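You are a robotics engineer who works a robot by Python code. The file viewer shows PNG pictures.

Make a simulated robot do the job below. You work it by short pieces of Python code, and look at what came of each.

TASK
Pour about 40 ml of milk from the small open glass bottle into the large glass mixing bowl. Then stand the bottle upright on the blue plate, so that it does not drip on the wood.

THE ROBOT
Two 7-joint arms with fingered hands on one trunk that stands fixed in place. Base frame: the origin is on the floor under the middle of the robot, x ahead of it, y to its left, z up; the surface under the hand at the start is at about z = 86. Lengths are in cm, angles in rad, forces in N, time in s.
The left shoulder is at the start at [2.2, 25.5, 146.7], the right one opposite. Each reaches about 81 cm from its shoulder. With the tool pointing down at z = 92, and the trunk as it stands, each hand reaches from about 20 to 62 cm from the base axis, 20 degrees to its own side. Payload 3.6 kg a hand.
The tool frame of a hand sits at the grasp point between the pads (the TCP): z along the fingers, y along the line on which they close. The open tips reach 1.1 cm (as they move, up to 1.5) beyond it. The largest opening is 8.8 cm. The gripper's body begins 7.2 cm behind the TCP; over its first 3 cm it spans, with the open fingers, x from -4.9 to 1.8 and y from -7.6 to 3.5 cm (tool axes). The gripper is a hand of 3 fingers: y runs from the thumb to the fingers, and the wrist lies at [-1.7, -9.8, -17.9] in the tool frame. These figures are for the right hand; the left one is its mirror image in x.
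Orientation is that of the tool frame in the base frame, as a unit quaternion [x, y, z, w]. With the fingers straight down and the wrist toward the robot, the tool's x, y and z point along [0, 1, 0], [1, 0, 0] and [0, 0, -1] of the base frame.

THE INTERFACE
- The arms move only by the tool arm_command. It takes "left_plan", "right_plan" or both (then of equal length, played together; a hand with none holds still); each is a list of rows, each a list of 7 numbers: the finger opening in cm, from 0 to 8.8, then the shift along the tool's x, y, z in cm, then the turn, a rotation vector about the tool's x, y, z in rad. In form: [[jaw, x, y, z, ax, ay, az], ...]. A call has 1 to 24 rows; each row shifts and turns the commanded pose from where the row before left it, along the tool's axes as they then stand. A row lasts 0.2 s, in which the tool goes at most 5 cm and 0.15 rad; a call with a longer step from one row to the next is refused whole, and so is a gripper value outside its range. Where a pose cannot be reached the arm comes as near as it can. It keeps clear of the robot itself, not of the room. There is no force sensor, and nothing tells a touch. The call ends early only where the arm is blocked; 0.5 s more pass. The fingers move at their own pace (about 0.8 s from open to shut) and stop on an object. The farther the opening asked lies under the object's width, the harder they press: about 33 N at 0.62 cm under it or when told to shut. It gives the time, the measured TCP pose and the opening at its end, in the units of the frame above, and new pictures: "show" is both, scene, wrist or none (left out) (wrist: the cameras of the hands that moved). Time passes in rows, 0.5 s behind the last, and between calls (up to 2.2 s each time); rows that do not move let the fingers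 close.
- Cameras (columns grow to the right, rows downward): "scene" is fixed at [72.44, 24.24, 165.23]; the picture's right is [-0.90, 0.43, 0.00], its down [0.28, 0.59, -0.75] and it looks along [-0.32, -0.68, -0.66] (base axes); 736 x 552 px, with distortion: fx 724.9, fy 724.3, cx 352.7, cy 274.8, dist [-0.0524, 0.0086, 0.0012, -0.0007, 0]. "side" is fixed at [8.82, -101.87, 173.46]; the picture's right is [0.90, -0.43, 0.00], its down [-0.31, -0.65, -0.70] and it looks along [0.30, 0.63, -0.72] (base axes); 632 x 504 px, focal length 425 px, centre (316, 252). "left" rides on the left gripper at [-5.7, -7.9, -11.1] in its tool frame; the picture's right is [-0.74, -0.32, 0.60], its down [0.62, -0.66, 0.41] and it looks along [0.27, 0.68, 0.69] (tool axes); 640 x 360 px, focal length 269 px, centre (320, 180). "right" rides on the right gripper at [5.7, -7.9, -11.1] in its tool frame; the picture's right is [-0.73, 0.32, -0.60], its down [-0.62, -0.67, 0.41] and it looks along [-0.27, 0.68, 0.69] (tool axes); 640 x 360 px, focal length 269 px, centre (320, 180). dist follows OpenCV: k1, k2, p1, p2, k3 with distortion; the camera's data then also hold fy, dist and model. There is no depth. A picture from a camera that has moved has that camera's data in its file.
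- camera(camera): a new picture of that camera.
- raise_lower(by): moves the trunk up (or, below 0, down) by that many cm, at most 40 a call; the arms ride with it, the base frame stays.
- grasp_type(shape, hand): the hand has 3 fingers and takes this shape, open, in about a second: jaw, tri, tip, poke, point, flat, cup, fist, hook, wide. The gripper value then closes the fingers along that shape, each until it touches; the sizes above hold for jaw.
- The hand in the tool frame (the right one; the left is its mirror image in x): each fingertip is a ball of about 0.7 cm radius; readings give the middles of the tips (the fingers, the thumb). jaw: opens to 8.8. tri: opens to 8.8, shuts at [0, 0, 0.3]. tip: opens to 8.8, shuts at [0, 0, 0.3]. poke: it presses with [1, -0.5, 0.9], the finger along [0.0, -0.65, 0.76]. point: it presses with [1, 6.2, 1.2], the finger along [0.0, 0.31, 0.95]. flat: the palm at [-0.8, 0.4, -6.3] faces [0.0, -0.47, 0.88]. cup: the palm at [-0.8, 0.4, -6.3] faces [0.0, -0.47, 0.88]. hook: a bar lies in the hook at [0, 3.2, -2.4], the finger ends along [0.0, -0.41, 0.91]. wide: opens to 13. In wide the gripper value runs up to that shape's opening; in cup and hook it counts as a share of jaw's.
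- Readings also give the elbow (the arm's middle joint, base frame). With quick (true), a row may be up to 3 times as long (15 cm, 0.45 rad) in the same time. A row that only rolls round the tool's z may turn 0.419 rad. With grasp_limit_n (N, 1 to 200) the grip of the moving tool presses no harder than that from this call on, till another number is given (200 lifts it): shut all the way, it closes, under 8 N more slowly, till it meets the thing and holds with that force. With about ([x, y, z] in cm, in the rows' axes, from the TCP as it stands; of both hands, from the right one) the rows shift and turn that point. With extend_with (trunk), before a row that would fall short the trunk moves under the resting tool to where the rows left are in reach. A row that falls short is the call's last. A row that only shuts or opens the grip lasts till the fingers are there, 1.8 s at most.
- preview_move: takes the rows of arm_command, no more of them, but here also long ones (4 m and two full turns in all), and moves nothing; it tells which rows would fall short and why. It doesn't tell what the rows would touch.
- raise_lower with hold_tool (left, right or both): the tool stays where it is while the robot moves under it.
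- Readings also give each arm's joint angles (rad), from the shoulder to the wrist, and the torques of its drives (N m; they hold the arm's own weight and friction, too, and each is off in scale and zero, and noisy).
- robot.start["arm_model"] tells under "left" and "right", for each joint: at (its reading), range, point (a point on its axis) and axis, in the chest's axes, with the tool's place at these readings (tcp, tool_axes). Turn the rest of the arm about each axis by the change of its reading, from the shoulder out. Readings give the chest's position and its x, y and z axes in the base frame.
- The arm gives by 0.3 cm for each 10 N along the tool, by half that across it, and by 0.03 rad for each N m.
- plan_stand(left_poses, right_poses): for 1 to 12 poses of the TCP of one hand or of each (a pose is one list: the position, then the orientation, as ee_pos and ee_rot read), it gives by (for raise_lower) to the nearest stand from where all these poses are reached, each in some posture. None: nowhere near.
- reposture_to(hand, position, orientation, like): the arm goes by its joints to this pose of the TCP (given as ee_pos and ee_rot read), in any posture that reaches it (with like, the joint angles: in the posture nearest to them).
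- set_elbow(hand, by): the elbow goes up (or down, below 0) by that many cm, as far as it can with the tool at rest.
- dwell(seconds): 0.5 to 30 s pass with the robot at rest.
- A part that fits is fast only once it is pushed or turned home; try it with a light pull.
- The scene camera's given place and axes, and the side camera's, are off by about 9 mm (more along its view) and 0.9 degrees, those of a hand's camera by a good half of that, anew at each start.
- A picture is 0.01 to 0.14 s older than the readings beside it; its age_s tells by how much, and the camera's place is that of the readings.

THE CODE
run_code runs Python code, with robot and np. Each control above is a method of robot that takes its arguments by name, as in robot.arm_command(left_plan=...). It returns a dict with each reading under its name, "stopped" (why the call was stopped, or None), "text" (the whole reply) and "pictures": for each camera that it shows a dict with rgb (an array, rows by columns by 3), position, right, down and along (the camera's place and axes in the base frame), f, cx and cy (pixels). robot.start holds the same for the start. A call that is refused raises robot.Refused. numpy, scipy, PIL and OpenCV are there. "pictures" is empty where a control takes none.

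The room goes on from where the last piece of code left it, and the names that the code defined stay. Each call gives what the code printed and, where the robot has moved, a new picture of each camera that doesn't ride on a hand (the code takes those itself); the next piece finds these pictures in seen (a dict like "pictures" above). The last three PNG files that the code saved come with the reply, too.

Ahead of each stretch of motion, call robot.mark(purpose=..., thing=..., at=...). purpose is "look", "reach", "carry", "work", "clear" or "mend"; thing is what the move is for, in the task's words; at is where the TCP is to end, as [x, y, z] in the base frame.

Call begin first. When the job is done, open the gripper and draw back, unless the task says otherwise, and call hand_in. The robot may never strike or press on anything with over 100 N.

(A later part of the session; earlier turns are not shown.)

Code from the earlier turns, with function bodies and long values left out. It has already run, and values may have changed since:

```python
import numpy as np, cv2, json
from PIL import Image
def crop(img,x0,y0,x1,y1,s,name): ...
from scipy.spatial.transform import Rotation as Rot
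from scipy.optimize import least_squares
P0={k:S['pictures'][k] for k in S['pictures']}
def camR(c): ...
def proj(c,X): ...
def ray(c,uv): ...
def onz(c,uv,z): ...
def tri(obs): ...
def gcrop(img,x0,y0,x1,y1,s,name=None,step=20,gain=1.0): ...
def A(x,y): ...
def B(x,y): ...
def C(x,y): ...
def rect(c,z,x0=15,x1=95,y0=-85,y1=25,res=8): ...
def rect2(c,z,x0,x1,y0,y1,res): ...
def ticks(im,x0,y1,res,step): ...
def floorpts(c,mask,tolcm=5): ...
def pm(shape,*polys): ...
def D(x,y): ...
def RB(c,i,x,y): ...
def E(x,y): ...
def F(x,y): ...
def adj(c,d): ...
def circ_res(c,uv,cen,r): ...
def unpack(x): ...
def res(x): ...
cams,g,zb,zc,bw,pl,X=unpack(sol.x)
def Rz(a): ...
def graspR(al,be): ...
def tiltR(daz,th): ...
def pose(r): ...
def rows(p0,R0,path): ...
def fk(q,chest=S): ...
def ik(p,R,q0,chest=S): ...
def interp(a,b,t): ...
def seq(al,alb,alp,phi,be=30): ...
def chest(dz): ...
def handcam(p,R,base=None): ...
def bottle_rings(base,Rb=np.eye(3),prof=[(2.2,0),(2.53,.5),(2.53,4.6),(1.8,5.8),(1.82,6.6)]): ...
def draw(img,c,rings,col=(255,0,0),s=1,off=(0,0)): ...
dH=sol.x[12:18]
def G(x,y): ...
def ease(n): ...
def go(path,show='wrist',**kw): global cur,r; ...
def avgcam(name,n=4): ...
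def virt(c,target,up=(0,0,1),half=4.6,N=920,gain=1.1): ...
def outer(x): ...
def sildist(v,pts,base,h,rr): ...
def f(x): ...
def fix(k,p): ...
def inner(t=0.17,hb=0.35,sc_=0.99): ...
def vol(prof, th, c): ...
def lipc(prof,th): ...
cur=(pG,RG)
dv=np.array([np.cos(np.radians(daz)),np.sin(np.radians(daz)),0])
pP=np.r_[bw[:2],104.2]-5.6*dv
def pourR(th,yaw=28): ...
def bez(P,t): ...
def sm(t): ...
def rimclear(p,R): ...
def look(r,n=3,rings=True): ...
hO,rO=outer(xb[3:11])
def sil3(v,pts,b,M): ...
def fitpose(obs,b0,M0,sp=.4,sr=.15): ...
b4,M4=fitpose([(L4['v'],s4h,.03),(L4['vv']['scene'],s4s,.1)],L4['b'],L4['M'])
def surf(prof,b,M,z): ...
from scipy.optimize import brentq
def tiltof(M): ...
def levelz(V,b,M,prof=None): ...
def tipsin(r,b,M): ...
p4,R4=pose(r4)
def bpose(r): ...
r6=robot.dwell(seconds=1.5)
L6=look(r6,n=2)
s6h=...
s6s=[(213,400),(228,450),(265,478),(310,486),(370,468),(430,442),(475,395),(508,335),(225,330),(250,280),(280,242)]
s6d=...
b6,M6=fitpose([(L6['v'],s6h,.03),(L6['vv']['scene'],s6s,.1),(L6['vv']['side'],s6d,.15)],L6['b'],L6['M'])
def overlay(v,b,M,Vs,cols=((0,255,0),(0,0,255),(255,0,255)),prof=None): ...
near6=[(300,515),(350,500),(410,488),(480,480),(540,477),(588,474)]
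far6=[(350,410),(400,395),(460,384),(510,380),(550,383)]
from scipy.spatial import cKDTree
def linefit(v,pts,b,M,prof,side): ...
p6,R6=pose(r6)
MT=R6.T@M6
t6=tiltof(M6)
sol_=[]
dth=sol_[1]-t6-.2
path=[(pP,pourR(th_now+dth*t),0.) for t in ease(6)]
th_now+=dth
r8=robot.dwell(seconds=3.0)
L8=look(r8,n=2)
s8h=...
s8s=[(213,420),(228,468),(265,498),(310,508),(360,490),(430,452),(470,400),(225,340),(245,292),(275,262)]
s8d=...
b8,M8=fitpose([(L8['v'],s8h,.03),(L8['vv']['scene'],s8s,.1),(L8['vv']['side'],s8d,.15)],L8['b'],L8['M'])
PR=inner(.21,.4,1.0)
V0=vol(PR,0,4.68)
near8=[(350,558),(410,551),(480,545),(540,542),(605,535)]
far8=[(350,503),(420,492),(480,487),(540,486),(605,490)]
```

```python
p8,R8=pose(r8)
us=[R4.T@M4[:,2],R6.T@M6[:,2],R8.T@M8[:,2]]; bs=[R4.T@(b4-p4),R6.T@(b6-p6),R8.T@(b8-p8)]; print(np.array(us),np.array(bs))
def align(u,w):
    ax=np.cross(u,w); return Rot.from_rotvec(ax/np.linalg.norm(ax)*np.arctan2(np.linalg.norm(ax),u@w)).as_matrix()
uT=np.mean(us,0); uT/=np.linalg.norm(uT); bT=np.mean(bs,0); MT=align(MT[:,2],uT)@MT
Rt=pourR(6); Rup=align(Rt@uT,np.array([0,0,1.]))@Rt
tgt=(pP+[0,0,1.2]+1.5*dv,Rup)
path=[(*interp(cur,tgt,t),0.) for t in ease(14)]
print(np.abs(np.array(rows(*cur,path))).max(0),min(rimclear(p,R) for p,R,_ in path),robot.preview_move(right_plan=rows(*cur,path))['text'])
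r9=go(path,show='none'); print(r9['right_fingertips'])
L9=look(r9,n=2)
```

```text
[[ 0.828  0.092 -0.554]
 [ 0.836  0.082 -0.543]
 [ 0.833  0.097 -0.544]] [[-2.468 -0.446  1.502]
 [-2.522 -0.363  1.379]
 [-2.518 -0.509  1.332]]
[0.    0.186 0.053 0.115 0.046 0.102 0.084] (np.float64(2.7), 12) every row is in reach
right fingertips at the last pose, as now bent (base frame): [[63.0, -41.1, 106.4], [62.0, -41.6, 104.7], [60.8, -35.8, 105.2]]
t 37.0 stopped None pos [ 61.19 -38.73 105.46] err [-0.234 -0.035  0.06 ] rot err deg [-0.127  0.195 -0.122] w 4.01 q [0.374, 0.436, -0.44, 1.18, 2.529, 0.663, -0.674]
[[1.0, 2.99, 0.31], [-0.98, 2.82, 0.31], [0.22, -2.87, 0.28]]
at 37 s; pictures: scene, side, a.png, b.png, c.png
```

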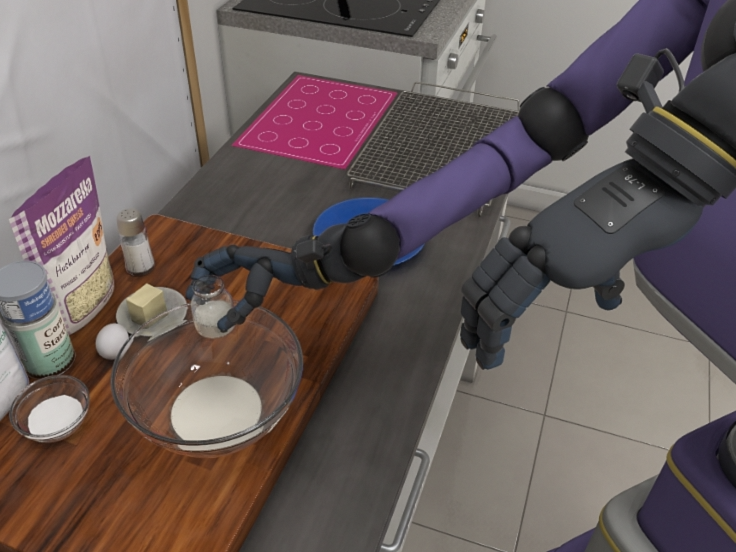

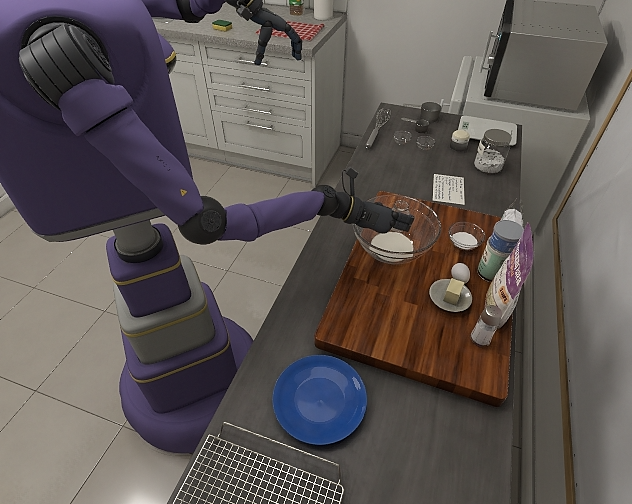

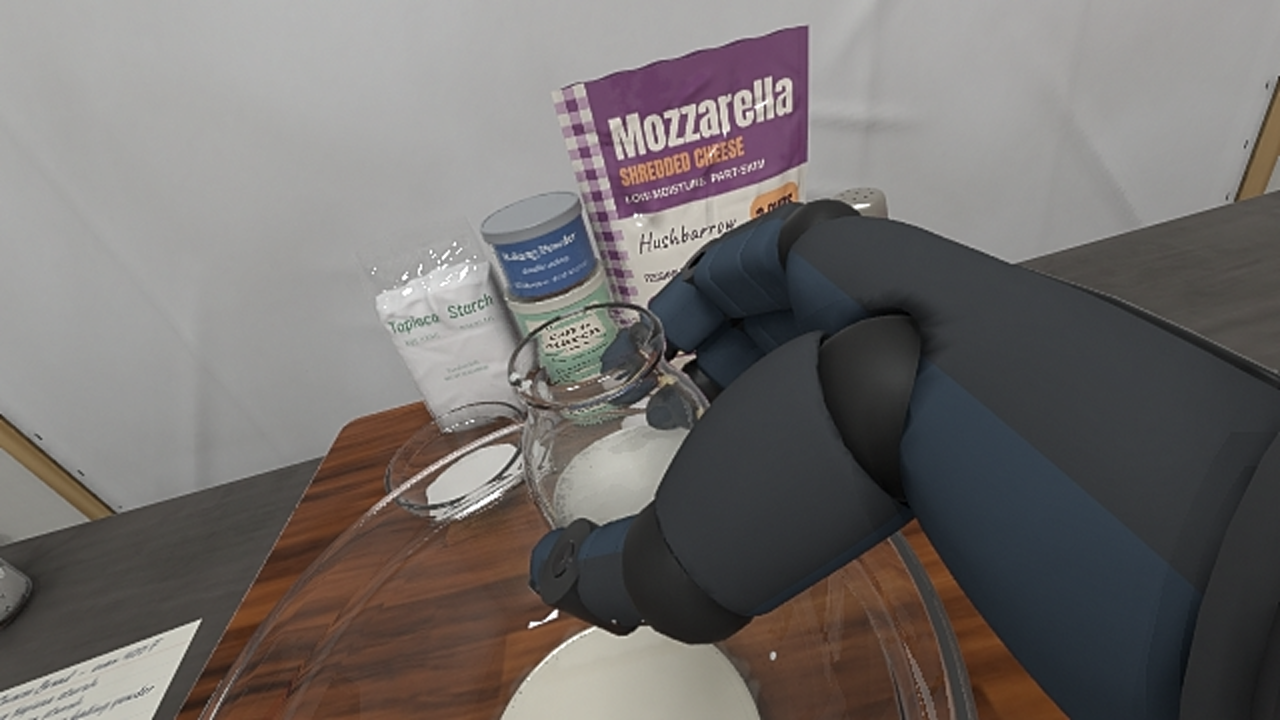

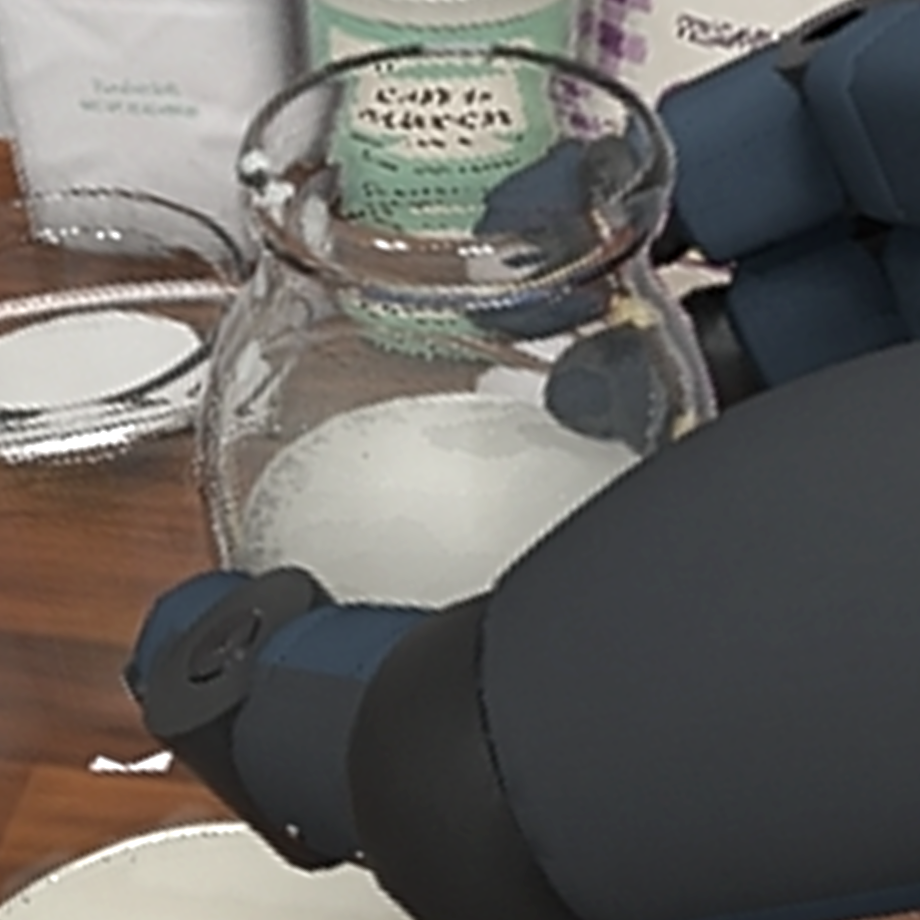

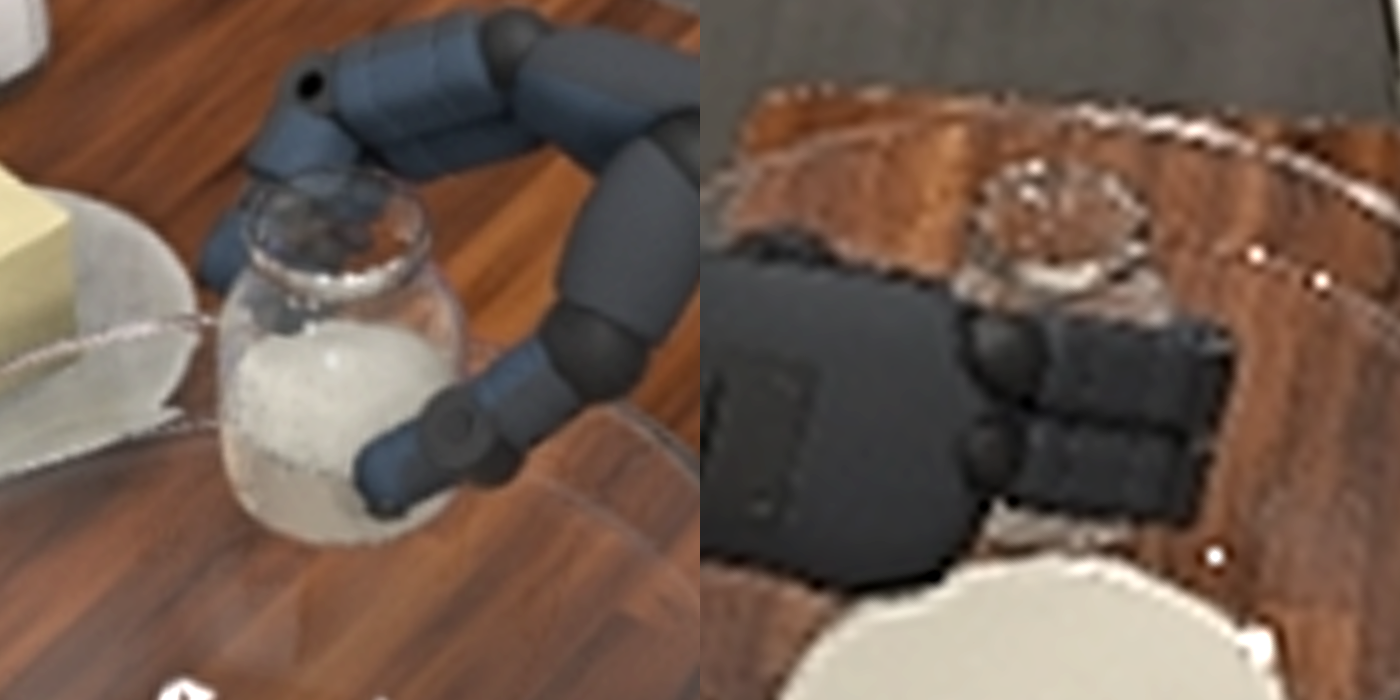

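```python
s9h=[(238,185),(245,130),(285,85),(360,52),(450,42),(550,52),(630,85),(670,140),(677,185),(665,230),(250,235),(235,290),(205,345),(193,410),(196,480),(212,550),(690,320),(712,380)]
s9s=[(217,340),(217,420),(225,480),(260,528),(330,549),(400,538),(467,340),(445,280),(245,215),(275,178),(340,165),(410,182),(433,225)]
b9,M9=fitpose([(L9['v'],s9h,.03),(L9['vv']['scene'],s9s,.1)],L9['b'],L9['M'])
far9=[(245,520),(280,455),(340,412),(420,396),(500,397)]
def lvl(v,pts,b):
    s=least_squares(lambda x: np.linalg.norm(onz(v,pts,b[2]+x[0])[:,:2]-(b+M9[:,2]*x[0])[:2],axis=1)-2.36,[2.2]); return s.x,s.fun
print(lvl(L9['v'],far9,b9)); print(lvl(L9['vv']['scene'],[(340,322),(270,340),(410,338),(260,456),(330,478)],b9))
for lv in (2.0,2.2,2.4): print(lv,[round(vol(inner(t,hb,1.),0,4.68)-vol(inner(t,hb,1.),0,lv),1) for t,hb in [(.15,.3),(.21,.4),(.28,.5)]])
def ringov(v,lv): 
    im=v['rgb'].copy(); draw(im,v,bottle_rings(b9,M9,[(rO[i],hO[i]) for i in (7,89)])); draw(im,v,bottle_rings(b9,M9,[(2.36,lv)]),(0,255,0)); return im
Image.fromarray(np.hstack([cv2.resize(ringov(L9['v'],2.2),(700,700)),ringov(L9['vv']['scene'],2.2)])).save('a.png')
sda=fix('side',avgcam('side',4))
vp=virt(sda,np.r_[pl[:2],87],half=11,N=880,gain=1.4); im=vp['rgb'].copy(); Image.fromarray(im).save('b.png')
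```

```text
shift [ 0.163 -0.065 -0.016] turn deg [-0.793 -0.843] sd [0.763 0.466] rms 0.96 tilt 1.0 az 154.7
(array([2.101]), array([-0.083, -0.009,  0.065, -0.016, -0.015]))
(array([1.903]), array([-0.05 , -0.074, -0.045, -0.074, -0.101]))
2.0 [np.float64(47.3), np.float64(45.0), np.float64(42.3)]
2.2 [np.float64(44.0), np.float64(41.5), np.float64(39.1)]
2.4 [np.float64(40.2), np.float64(37.9), np.float64(35.8)]
at 37 s; pictures: a.png, b.png
```

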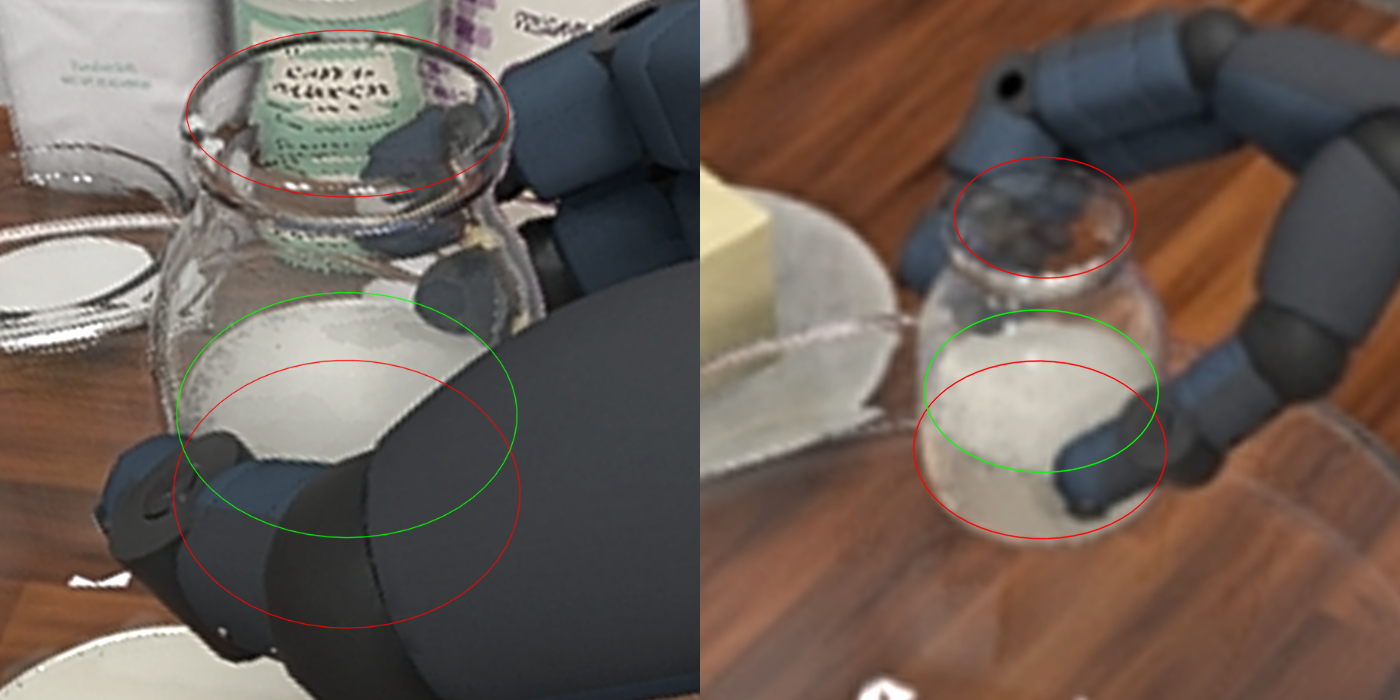

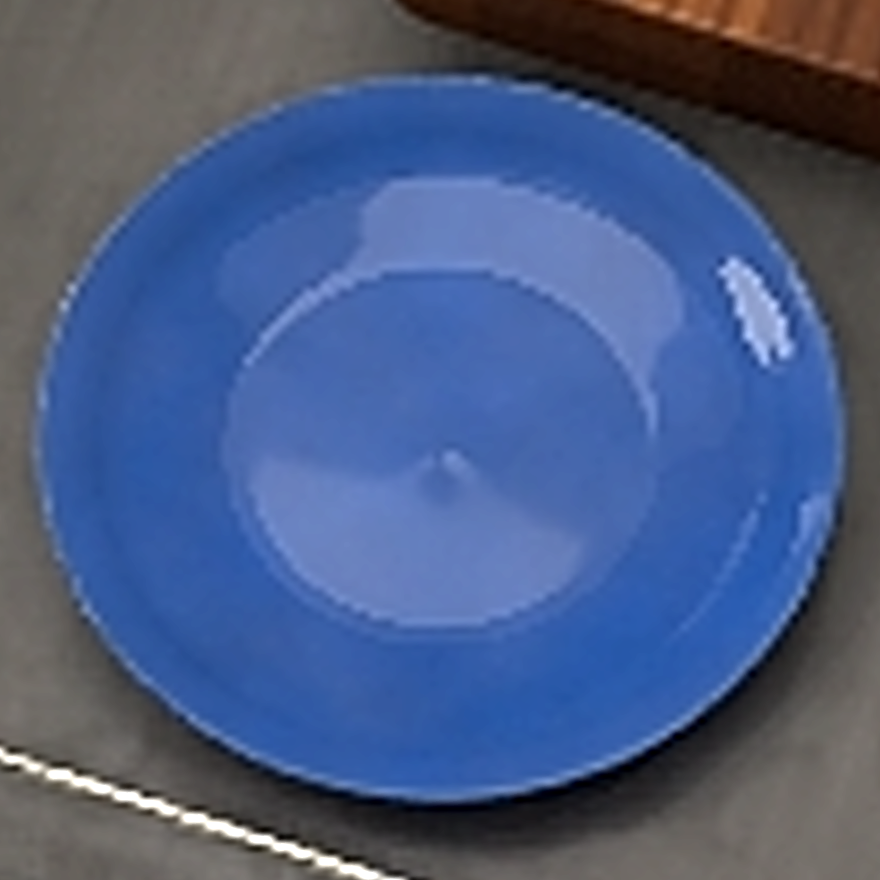

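```python
p9,R9=pose(r9); us.append(R9.T@M9[:,2]); bs.append(R9.T@(b9-p9))
uT=np.average(us,0,[1,1,1,2]); uT/=np.linalg.norm(uT); bT=np.average(bs,0,[1,1,1,2]); MT=align(MT[:,2],uT)@MT
cur=(p9,R9)
Rpl=Rz(-40)@align(R9@uT,np.array([0,0,1.]))@R9
pPl=np.r_[pl[:2],86.75]-Rpl@bT
N=23; path=[]
for i,t in enumerate(ease(N)):
    p=bez([p9,p9+[-15,-11,1.5],pPl+[0,0,13],pPl],t if t<.5 else t)
    path.append((p,interp(cur,(pPl,Rpl),sm((i+1)/N/.85))[1],0.))
print(pPl,[float(rimclear(p,R)[0]) for p,R,_ in path]); print(np.array([p+R@bT for p,R,_ in path])[10:].round(1).tolist())
pv=robot.preview_move(right_plan=rows(*cur,path+[(pPl-[0,0,1],Rpl,0)]))['text']; print(pv)
if pv.startswith('every row'):
    robot.mark(purpose="carry",thing="small open glass bottle onto the blue plate",at=[float(v) for v in pPl-[0,0,.35]])
    r10=go(path,show='none'); print(r10['right_fingertips'],r10['right_joint torques'],r9['right_joint torques'],bpose(r10)[0])
    L10=look(r10,n=2)
```

```text
[ 27.278 -64.687  89.645] [4.9, 4.3, 3.5, 3.0, 2.8, 2.7, 4.4, 7.2, 10.4, 13.5, 16.5, 19.5, 22.3, 24.9, 26.2, 26.9, 27.4, 27.8, 28.0, 28.1, 28.2, 28.2, 28.2]
[[39.8, -54.7, 100.6], [37.2, -56.7, 99.6], [34.9, -58.5, 98.4], [32.8, -60.1, 97.1], [31.1, -61.4, 95.7], [29.7, -62.5, 94.1], [28.7, -63.3, 92.6], [28.0, -63.9, 91.1], [27.5, -64.2, 89.7], [27.3, -64.4, 88.5], [27.2, -64.5, 87.6], [27.2, -64.5, 87.0], [27.2, -64.5, 86.8]]
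every row is in reach
right fingertips at the last pose, as now bent (base frame): [[27.2, -67.6, 89.4], [26.1, -67.3, 87.7], [29.0, -62.1, 88.2]]
t 42.2 stopped None pos [ 27.55 -64.8   89.62] err [ 0.272 -0.113 -0.025] rot err deg [ 0.165 -0.027 -0.039] w 4.01 q [-0.19, 0.504, -0.061, 0.906, 2.004, 0.742, 0.29]
[[1.0, 2.99, 0.31], [-0.98, 2.82, 0.31], [0.22, -2.87, 0.28]] [2.39, 5.74, 1.67, 1.57, -0.38, -0.01, -0.06] [13.66, 3.17, 2.63, 4.16, -0.83, -0.33, 0.03] [ 27.468 -64.612  86.725]
at 42 s; pictures: scene, side, a.png, b.png, c.png
```

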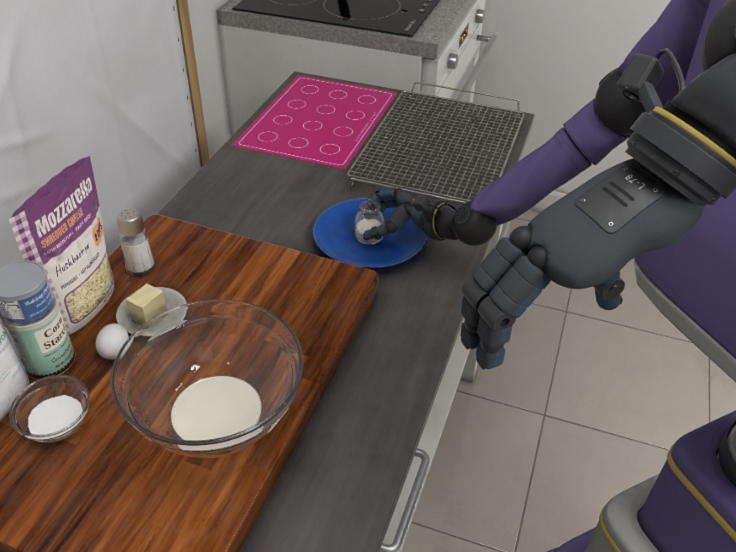

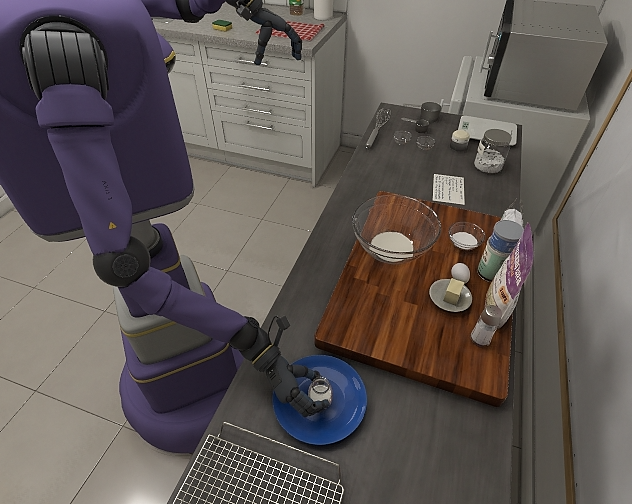

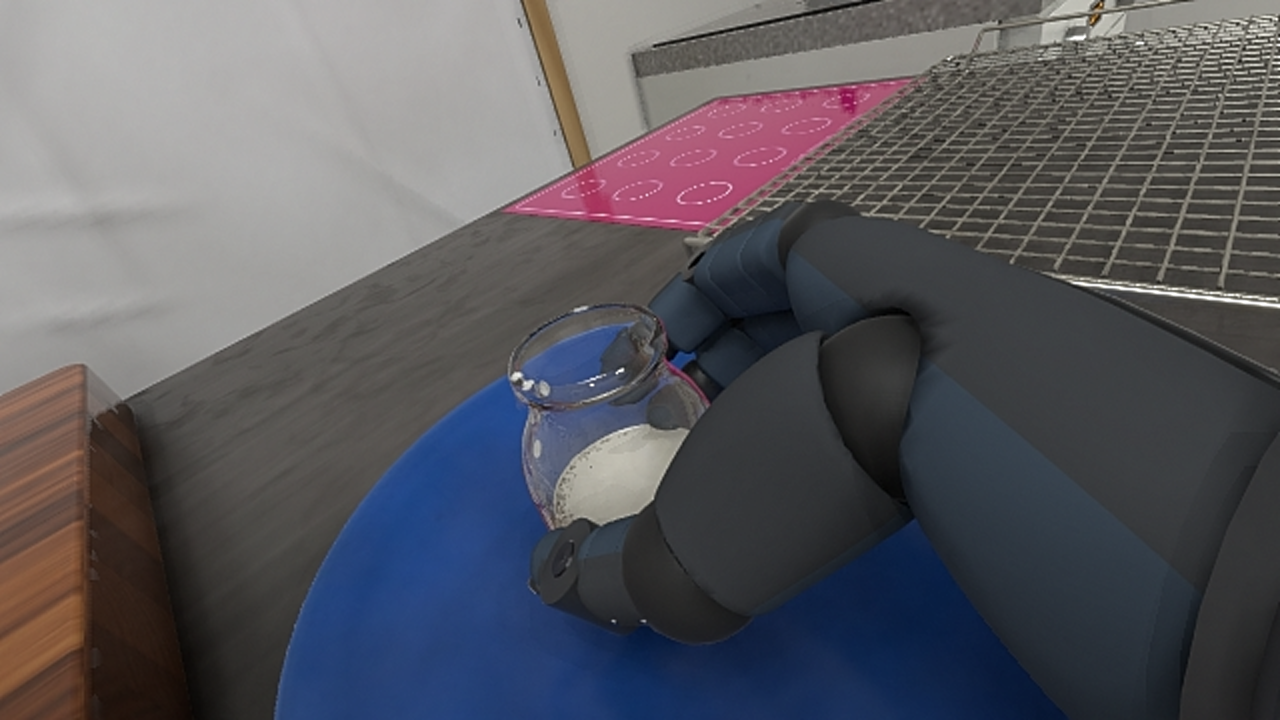

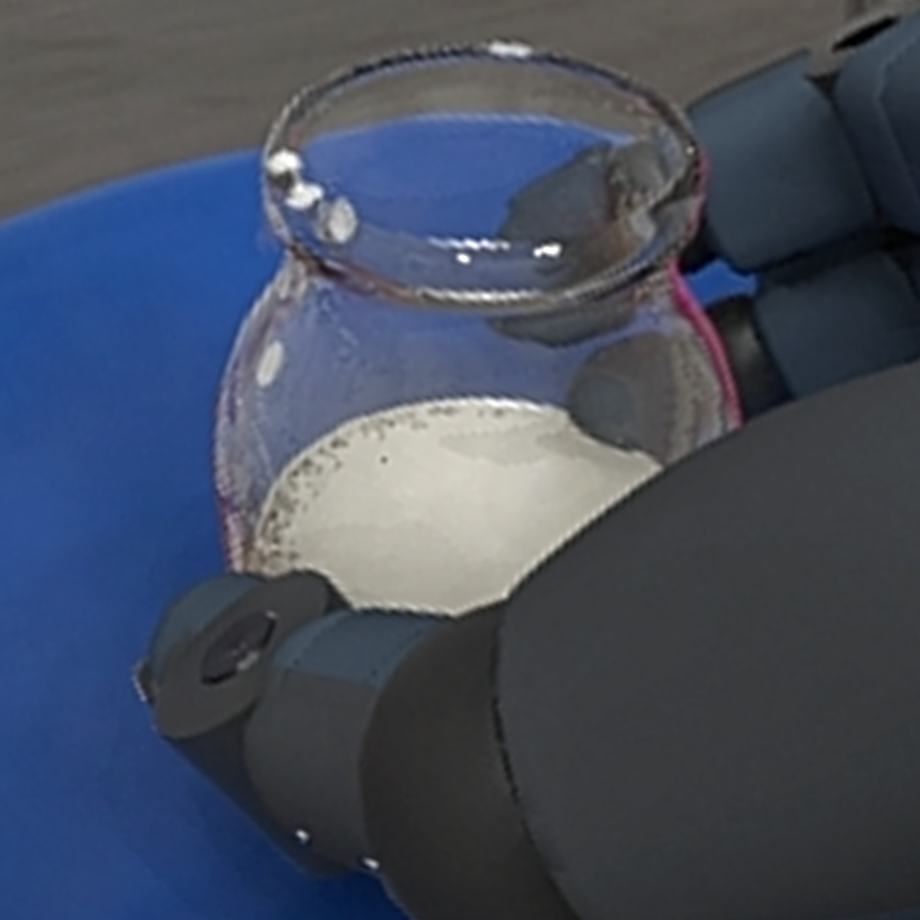

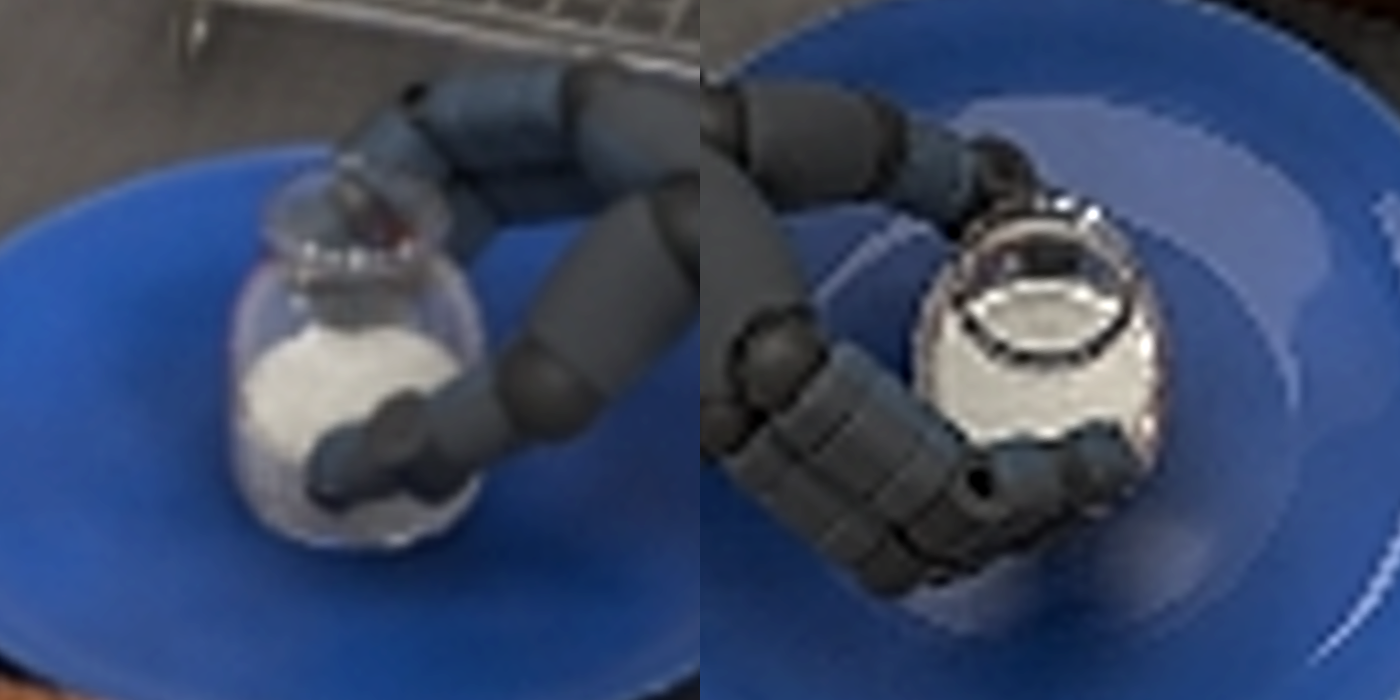

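```python
path=[(cur[0]-[0,0,z],cur[1],0.) for z in (.13,.25)]
r11=go(path,show='wrist'); print(r11['right_fingertips'],r11['right_joint torques'],bpose(r11)[0])
A3=L10['hc']['rgb'][130:330,220:400]; A4=r11['pictures']['right']['rgb'][130:330,220:400]
Image.fromarray(cv2.resize(np.hstack([A3,A4]),None,fx=4.5,fy=4.5,interpolation=cv2.INTER_CUBIC)).save('b.png')
def Jz(q):
    return np.array([(fk(np.array(q)+1e-4*np.eye(7)[i])[0]-fk(np.array(q))[0])[2]/1e-4/100 for i in range(7)])
J=Jz(r11['right_joint angles']); dt=np.array(r11['right_joint torques'])-r10['right_joint torques']; print(J,dt,'dF',-(J@dt)/(J@J))
```

```text
t 42.7 stopped None pos [ 27.57 -64.85  89.57] err [ 0.292 -0.163  0.175] rot err deg [ 0.048 -0.11  -0.076] w 4.01 q [-0.183, 0.504, -0.065, 0.894, 1.995, 0.74, 0.298]
[[1.0, 2.99, 0.31], [-0.98, 2.82, 0.31], [0.22, -2.87, 0.28]] [1.66, 5.17, 1.35, 0.87, -0.08, -0.24, -0.1] [ 27.492 -64.668  86.675]
[ 0.252  0.385  0.186  0.203 -0.075  0.117  0.031] [-0.73 -0.57 -0.32 -0.7   0.3  -0.23 -0.04] dF 2.128631038975067
at 43 s; pictures: scene, side, b.png
```

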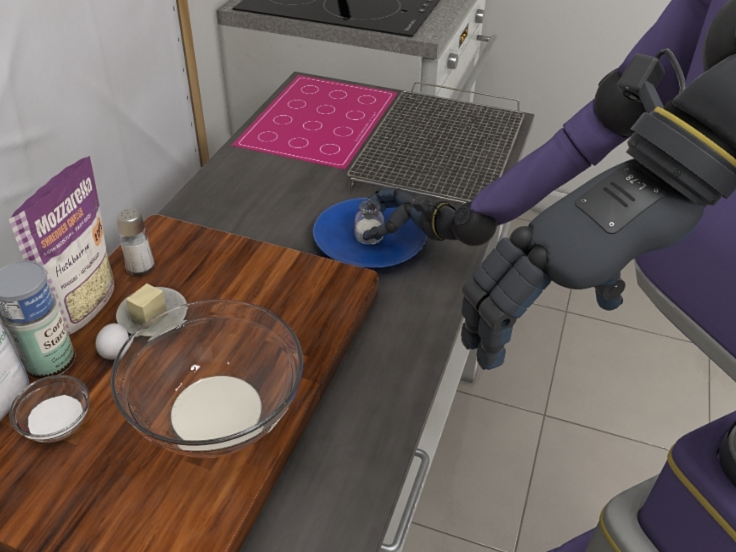

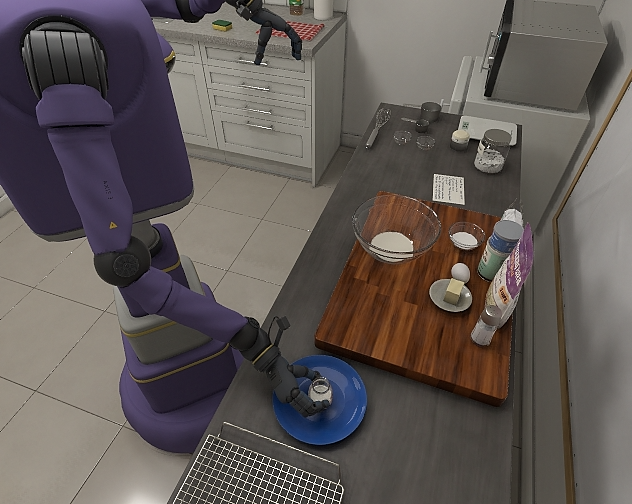

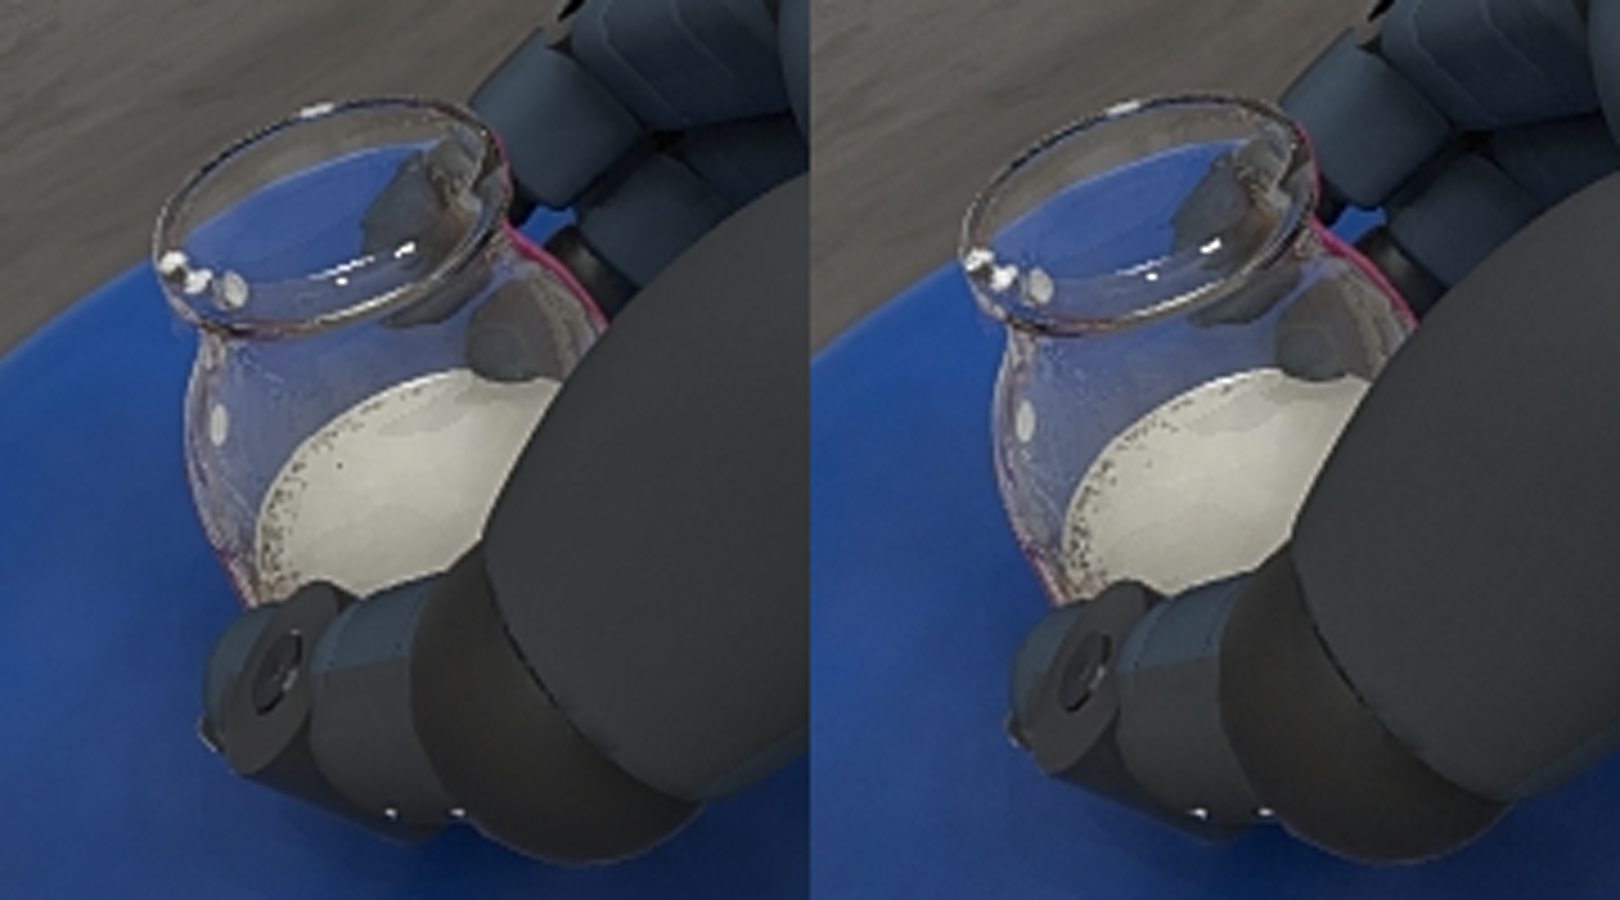

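```python
pc,Rc=cur; zt=Rc[:,2]; fh=np.r_[zt[:2],0]; fh/=np.linalg.norm(fh)
pe=pc-10*fh+[0,0,14]
path=[(pc,Rc,5.6),(pc+[0,0,.15],Rc,7.2),(pc+[0,0,.3],Rc,8.4)]+[(bez([pc+[0,0,.3],pc-7.5*fh+[0,0,3.5],pe],t),Rc,8.8) for t in ease(9)]
pv=robot.preview_move(right_plan=rows(*cur,path))['text']; print(pv)
if pv.startswith('every row'):
    robot.mark(purpose="clear",thing="small open glass bottle",at=[float(v) for v in pe])
    r12=go(path,show='wrist')
    fs={k:fix(k,avgcam(k,3)) for k in ('scene','side')}
    bF=np.array([27.45,-64.65,86.7])
    vF=[virt(fs[k],bF+[0,0,3.3],N=600) for k in fs]+[virt(adj(r12['pictures']['right'],dH),bF+[0,0,3.3],N=600)]
    ims=[]
    for v in vF:
        im=v['rgb'].copy(); draw(im,v,bottle_rings(bF,np.eye(3),[(rO[i],hO[i]) for i in (7,89)])); draw(im,v,bottle_rings(bF,np.eye(3),[(2.36,2.15)]),(0,255,0)); ims.append(im)
    Image.fromarray(np.hstack(ims)).save('a.png')
    gcrop(fs['scene']['rgb'],0,150,460,490,3,'b.png',gain=1.3)
    d=np.hstack([np.abs(fs[k]['rgb'].astype(int)-P0[k]['rgb'])[:504] for k in fs]); Image.fromarray(np.clip(d*3,0,255).astype(np.uint8)).save('c.png')
```

```text
every row is in reach
right fingertips at the last pose, as now bent (base frame): [[18.1, -63.3, 104.1], [17.0, -63.0, 102.4], [19.9, -57.9, 103.0]]
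t 46.2 stopped None pos [ 18.12 -60.47 103.1 ] err [-0.135 -0.093 -0.295] rot err deg [ 0.249  0.11  -0.136] w 8.28 q [-0.883, 0.583, 0.188, 1.85, 2.344, 1.021, -0.03]
at 46 s; pictures: scene, side, a.png, b.png, c.png
```

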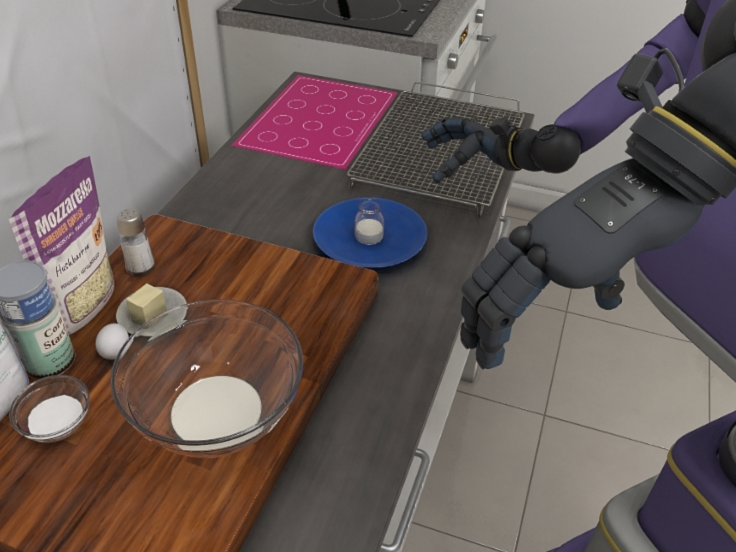

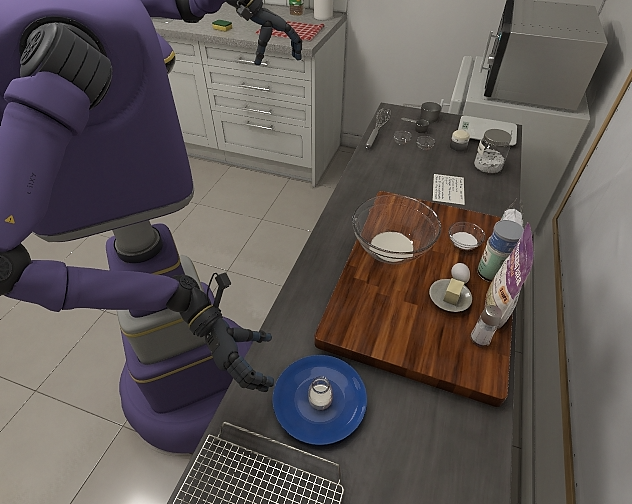

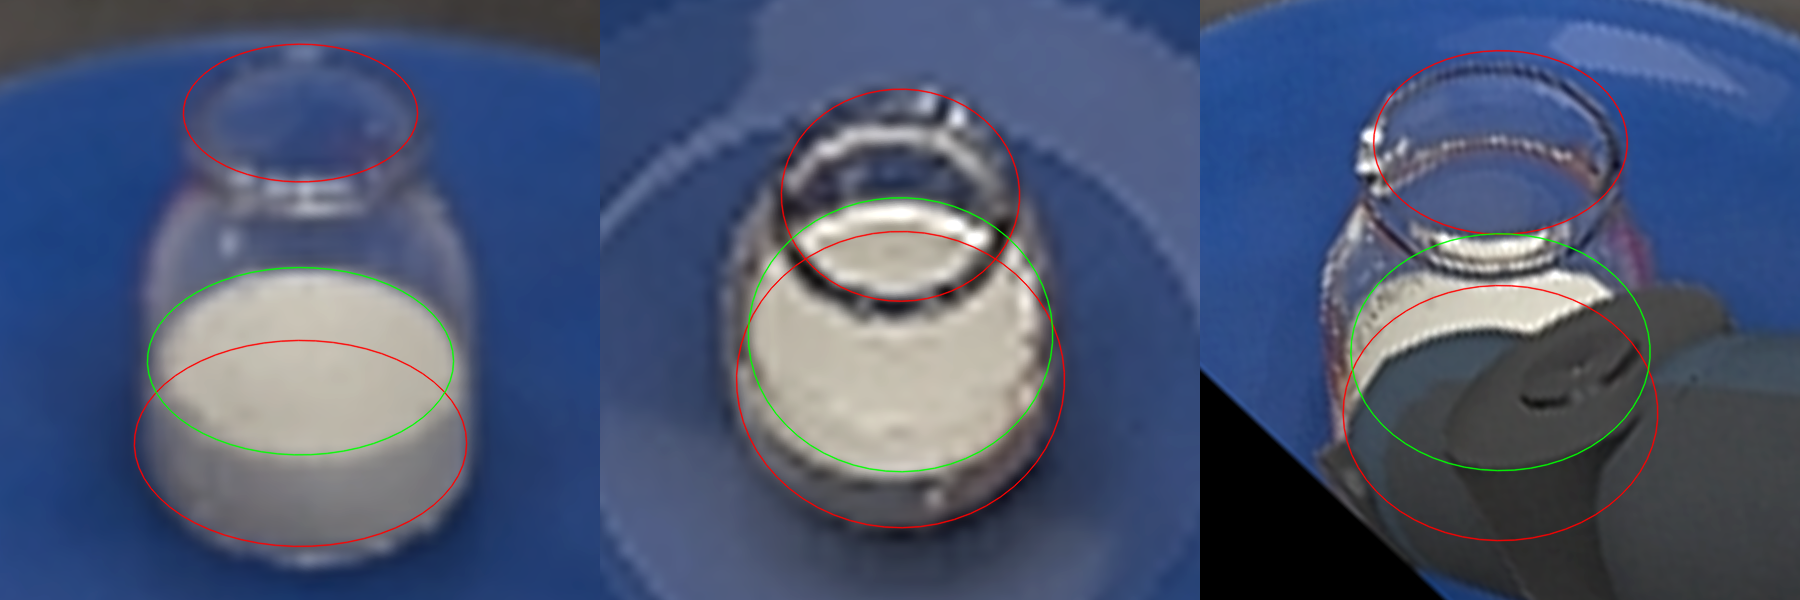

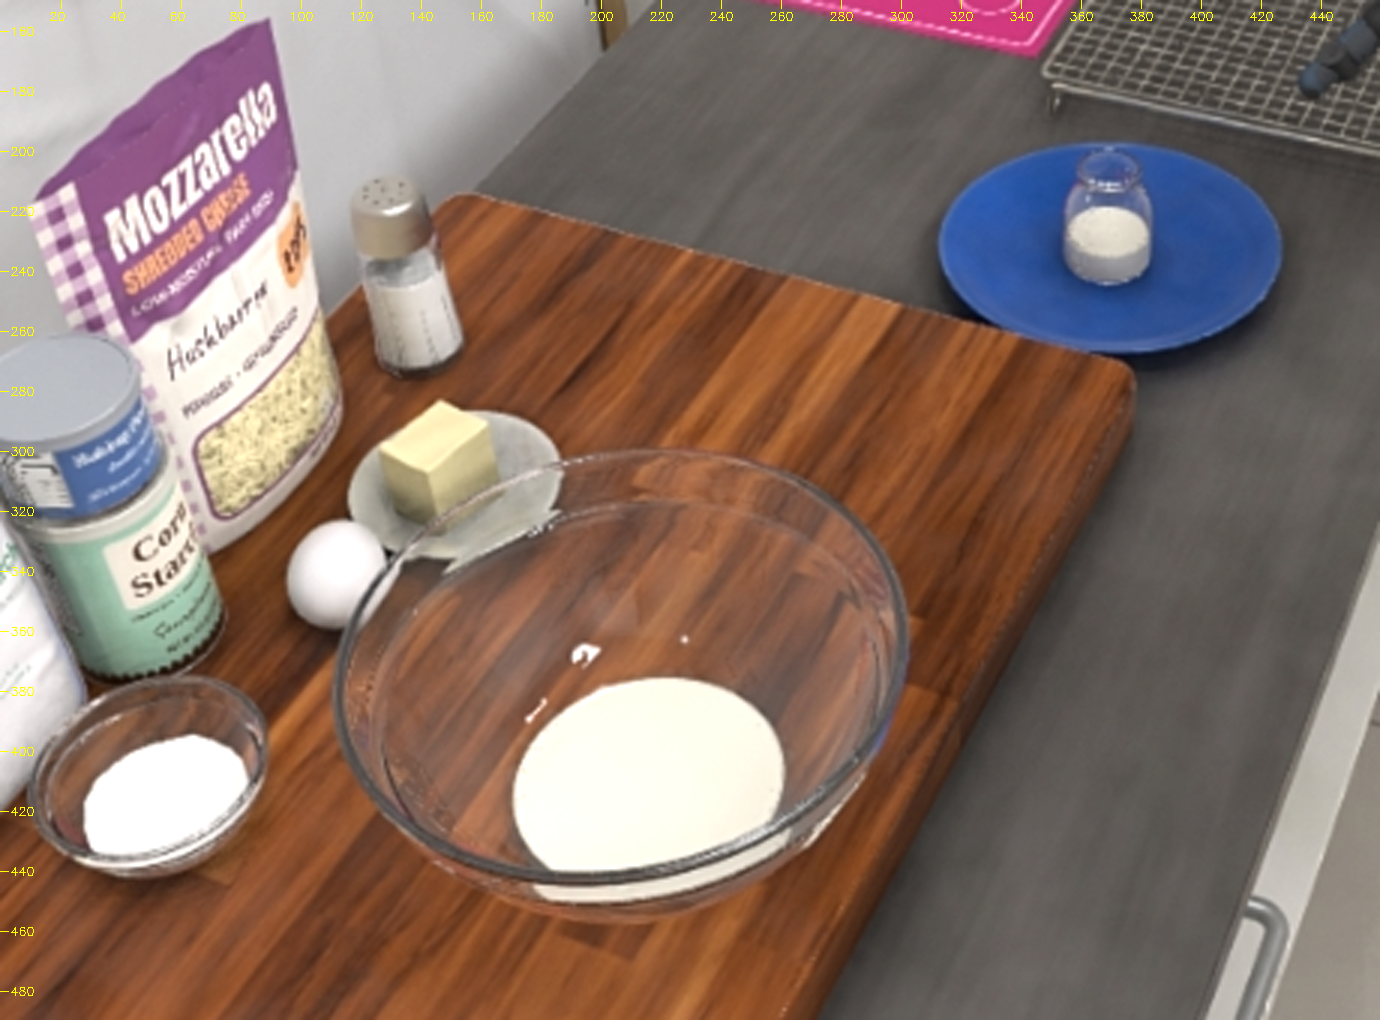

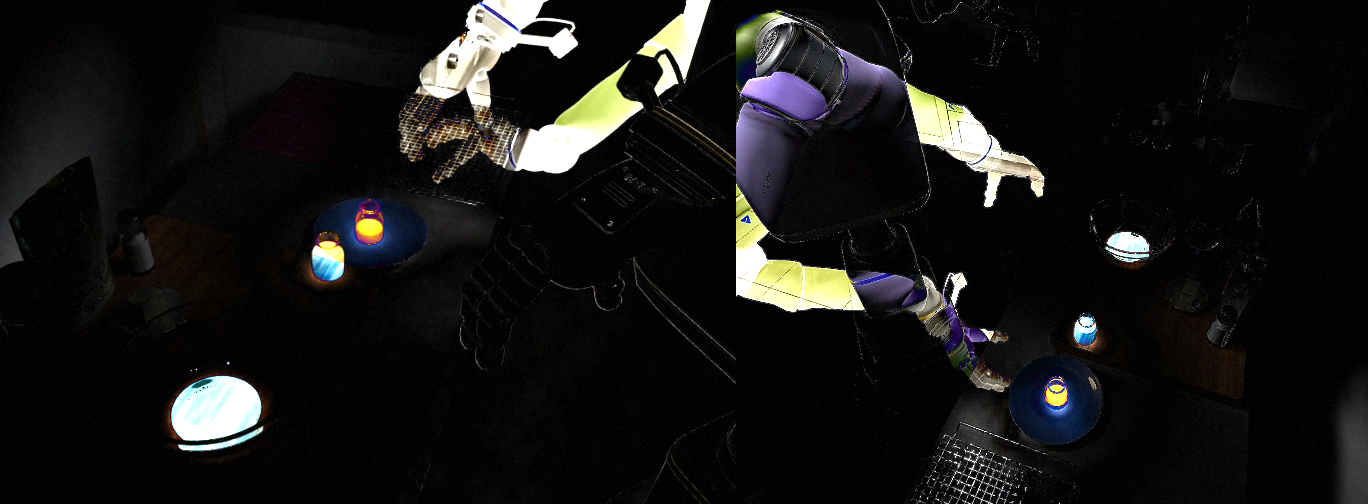

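Request:
hand_in()

```text
Handed in.
```

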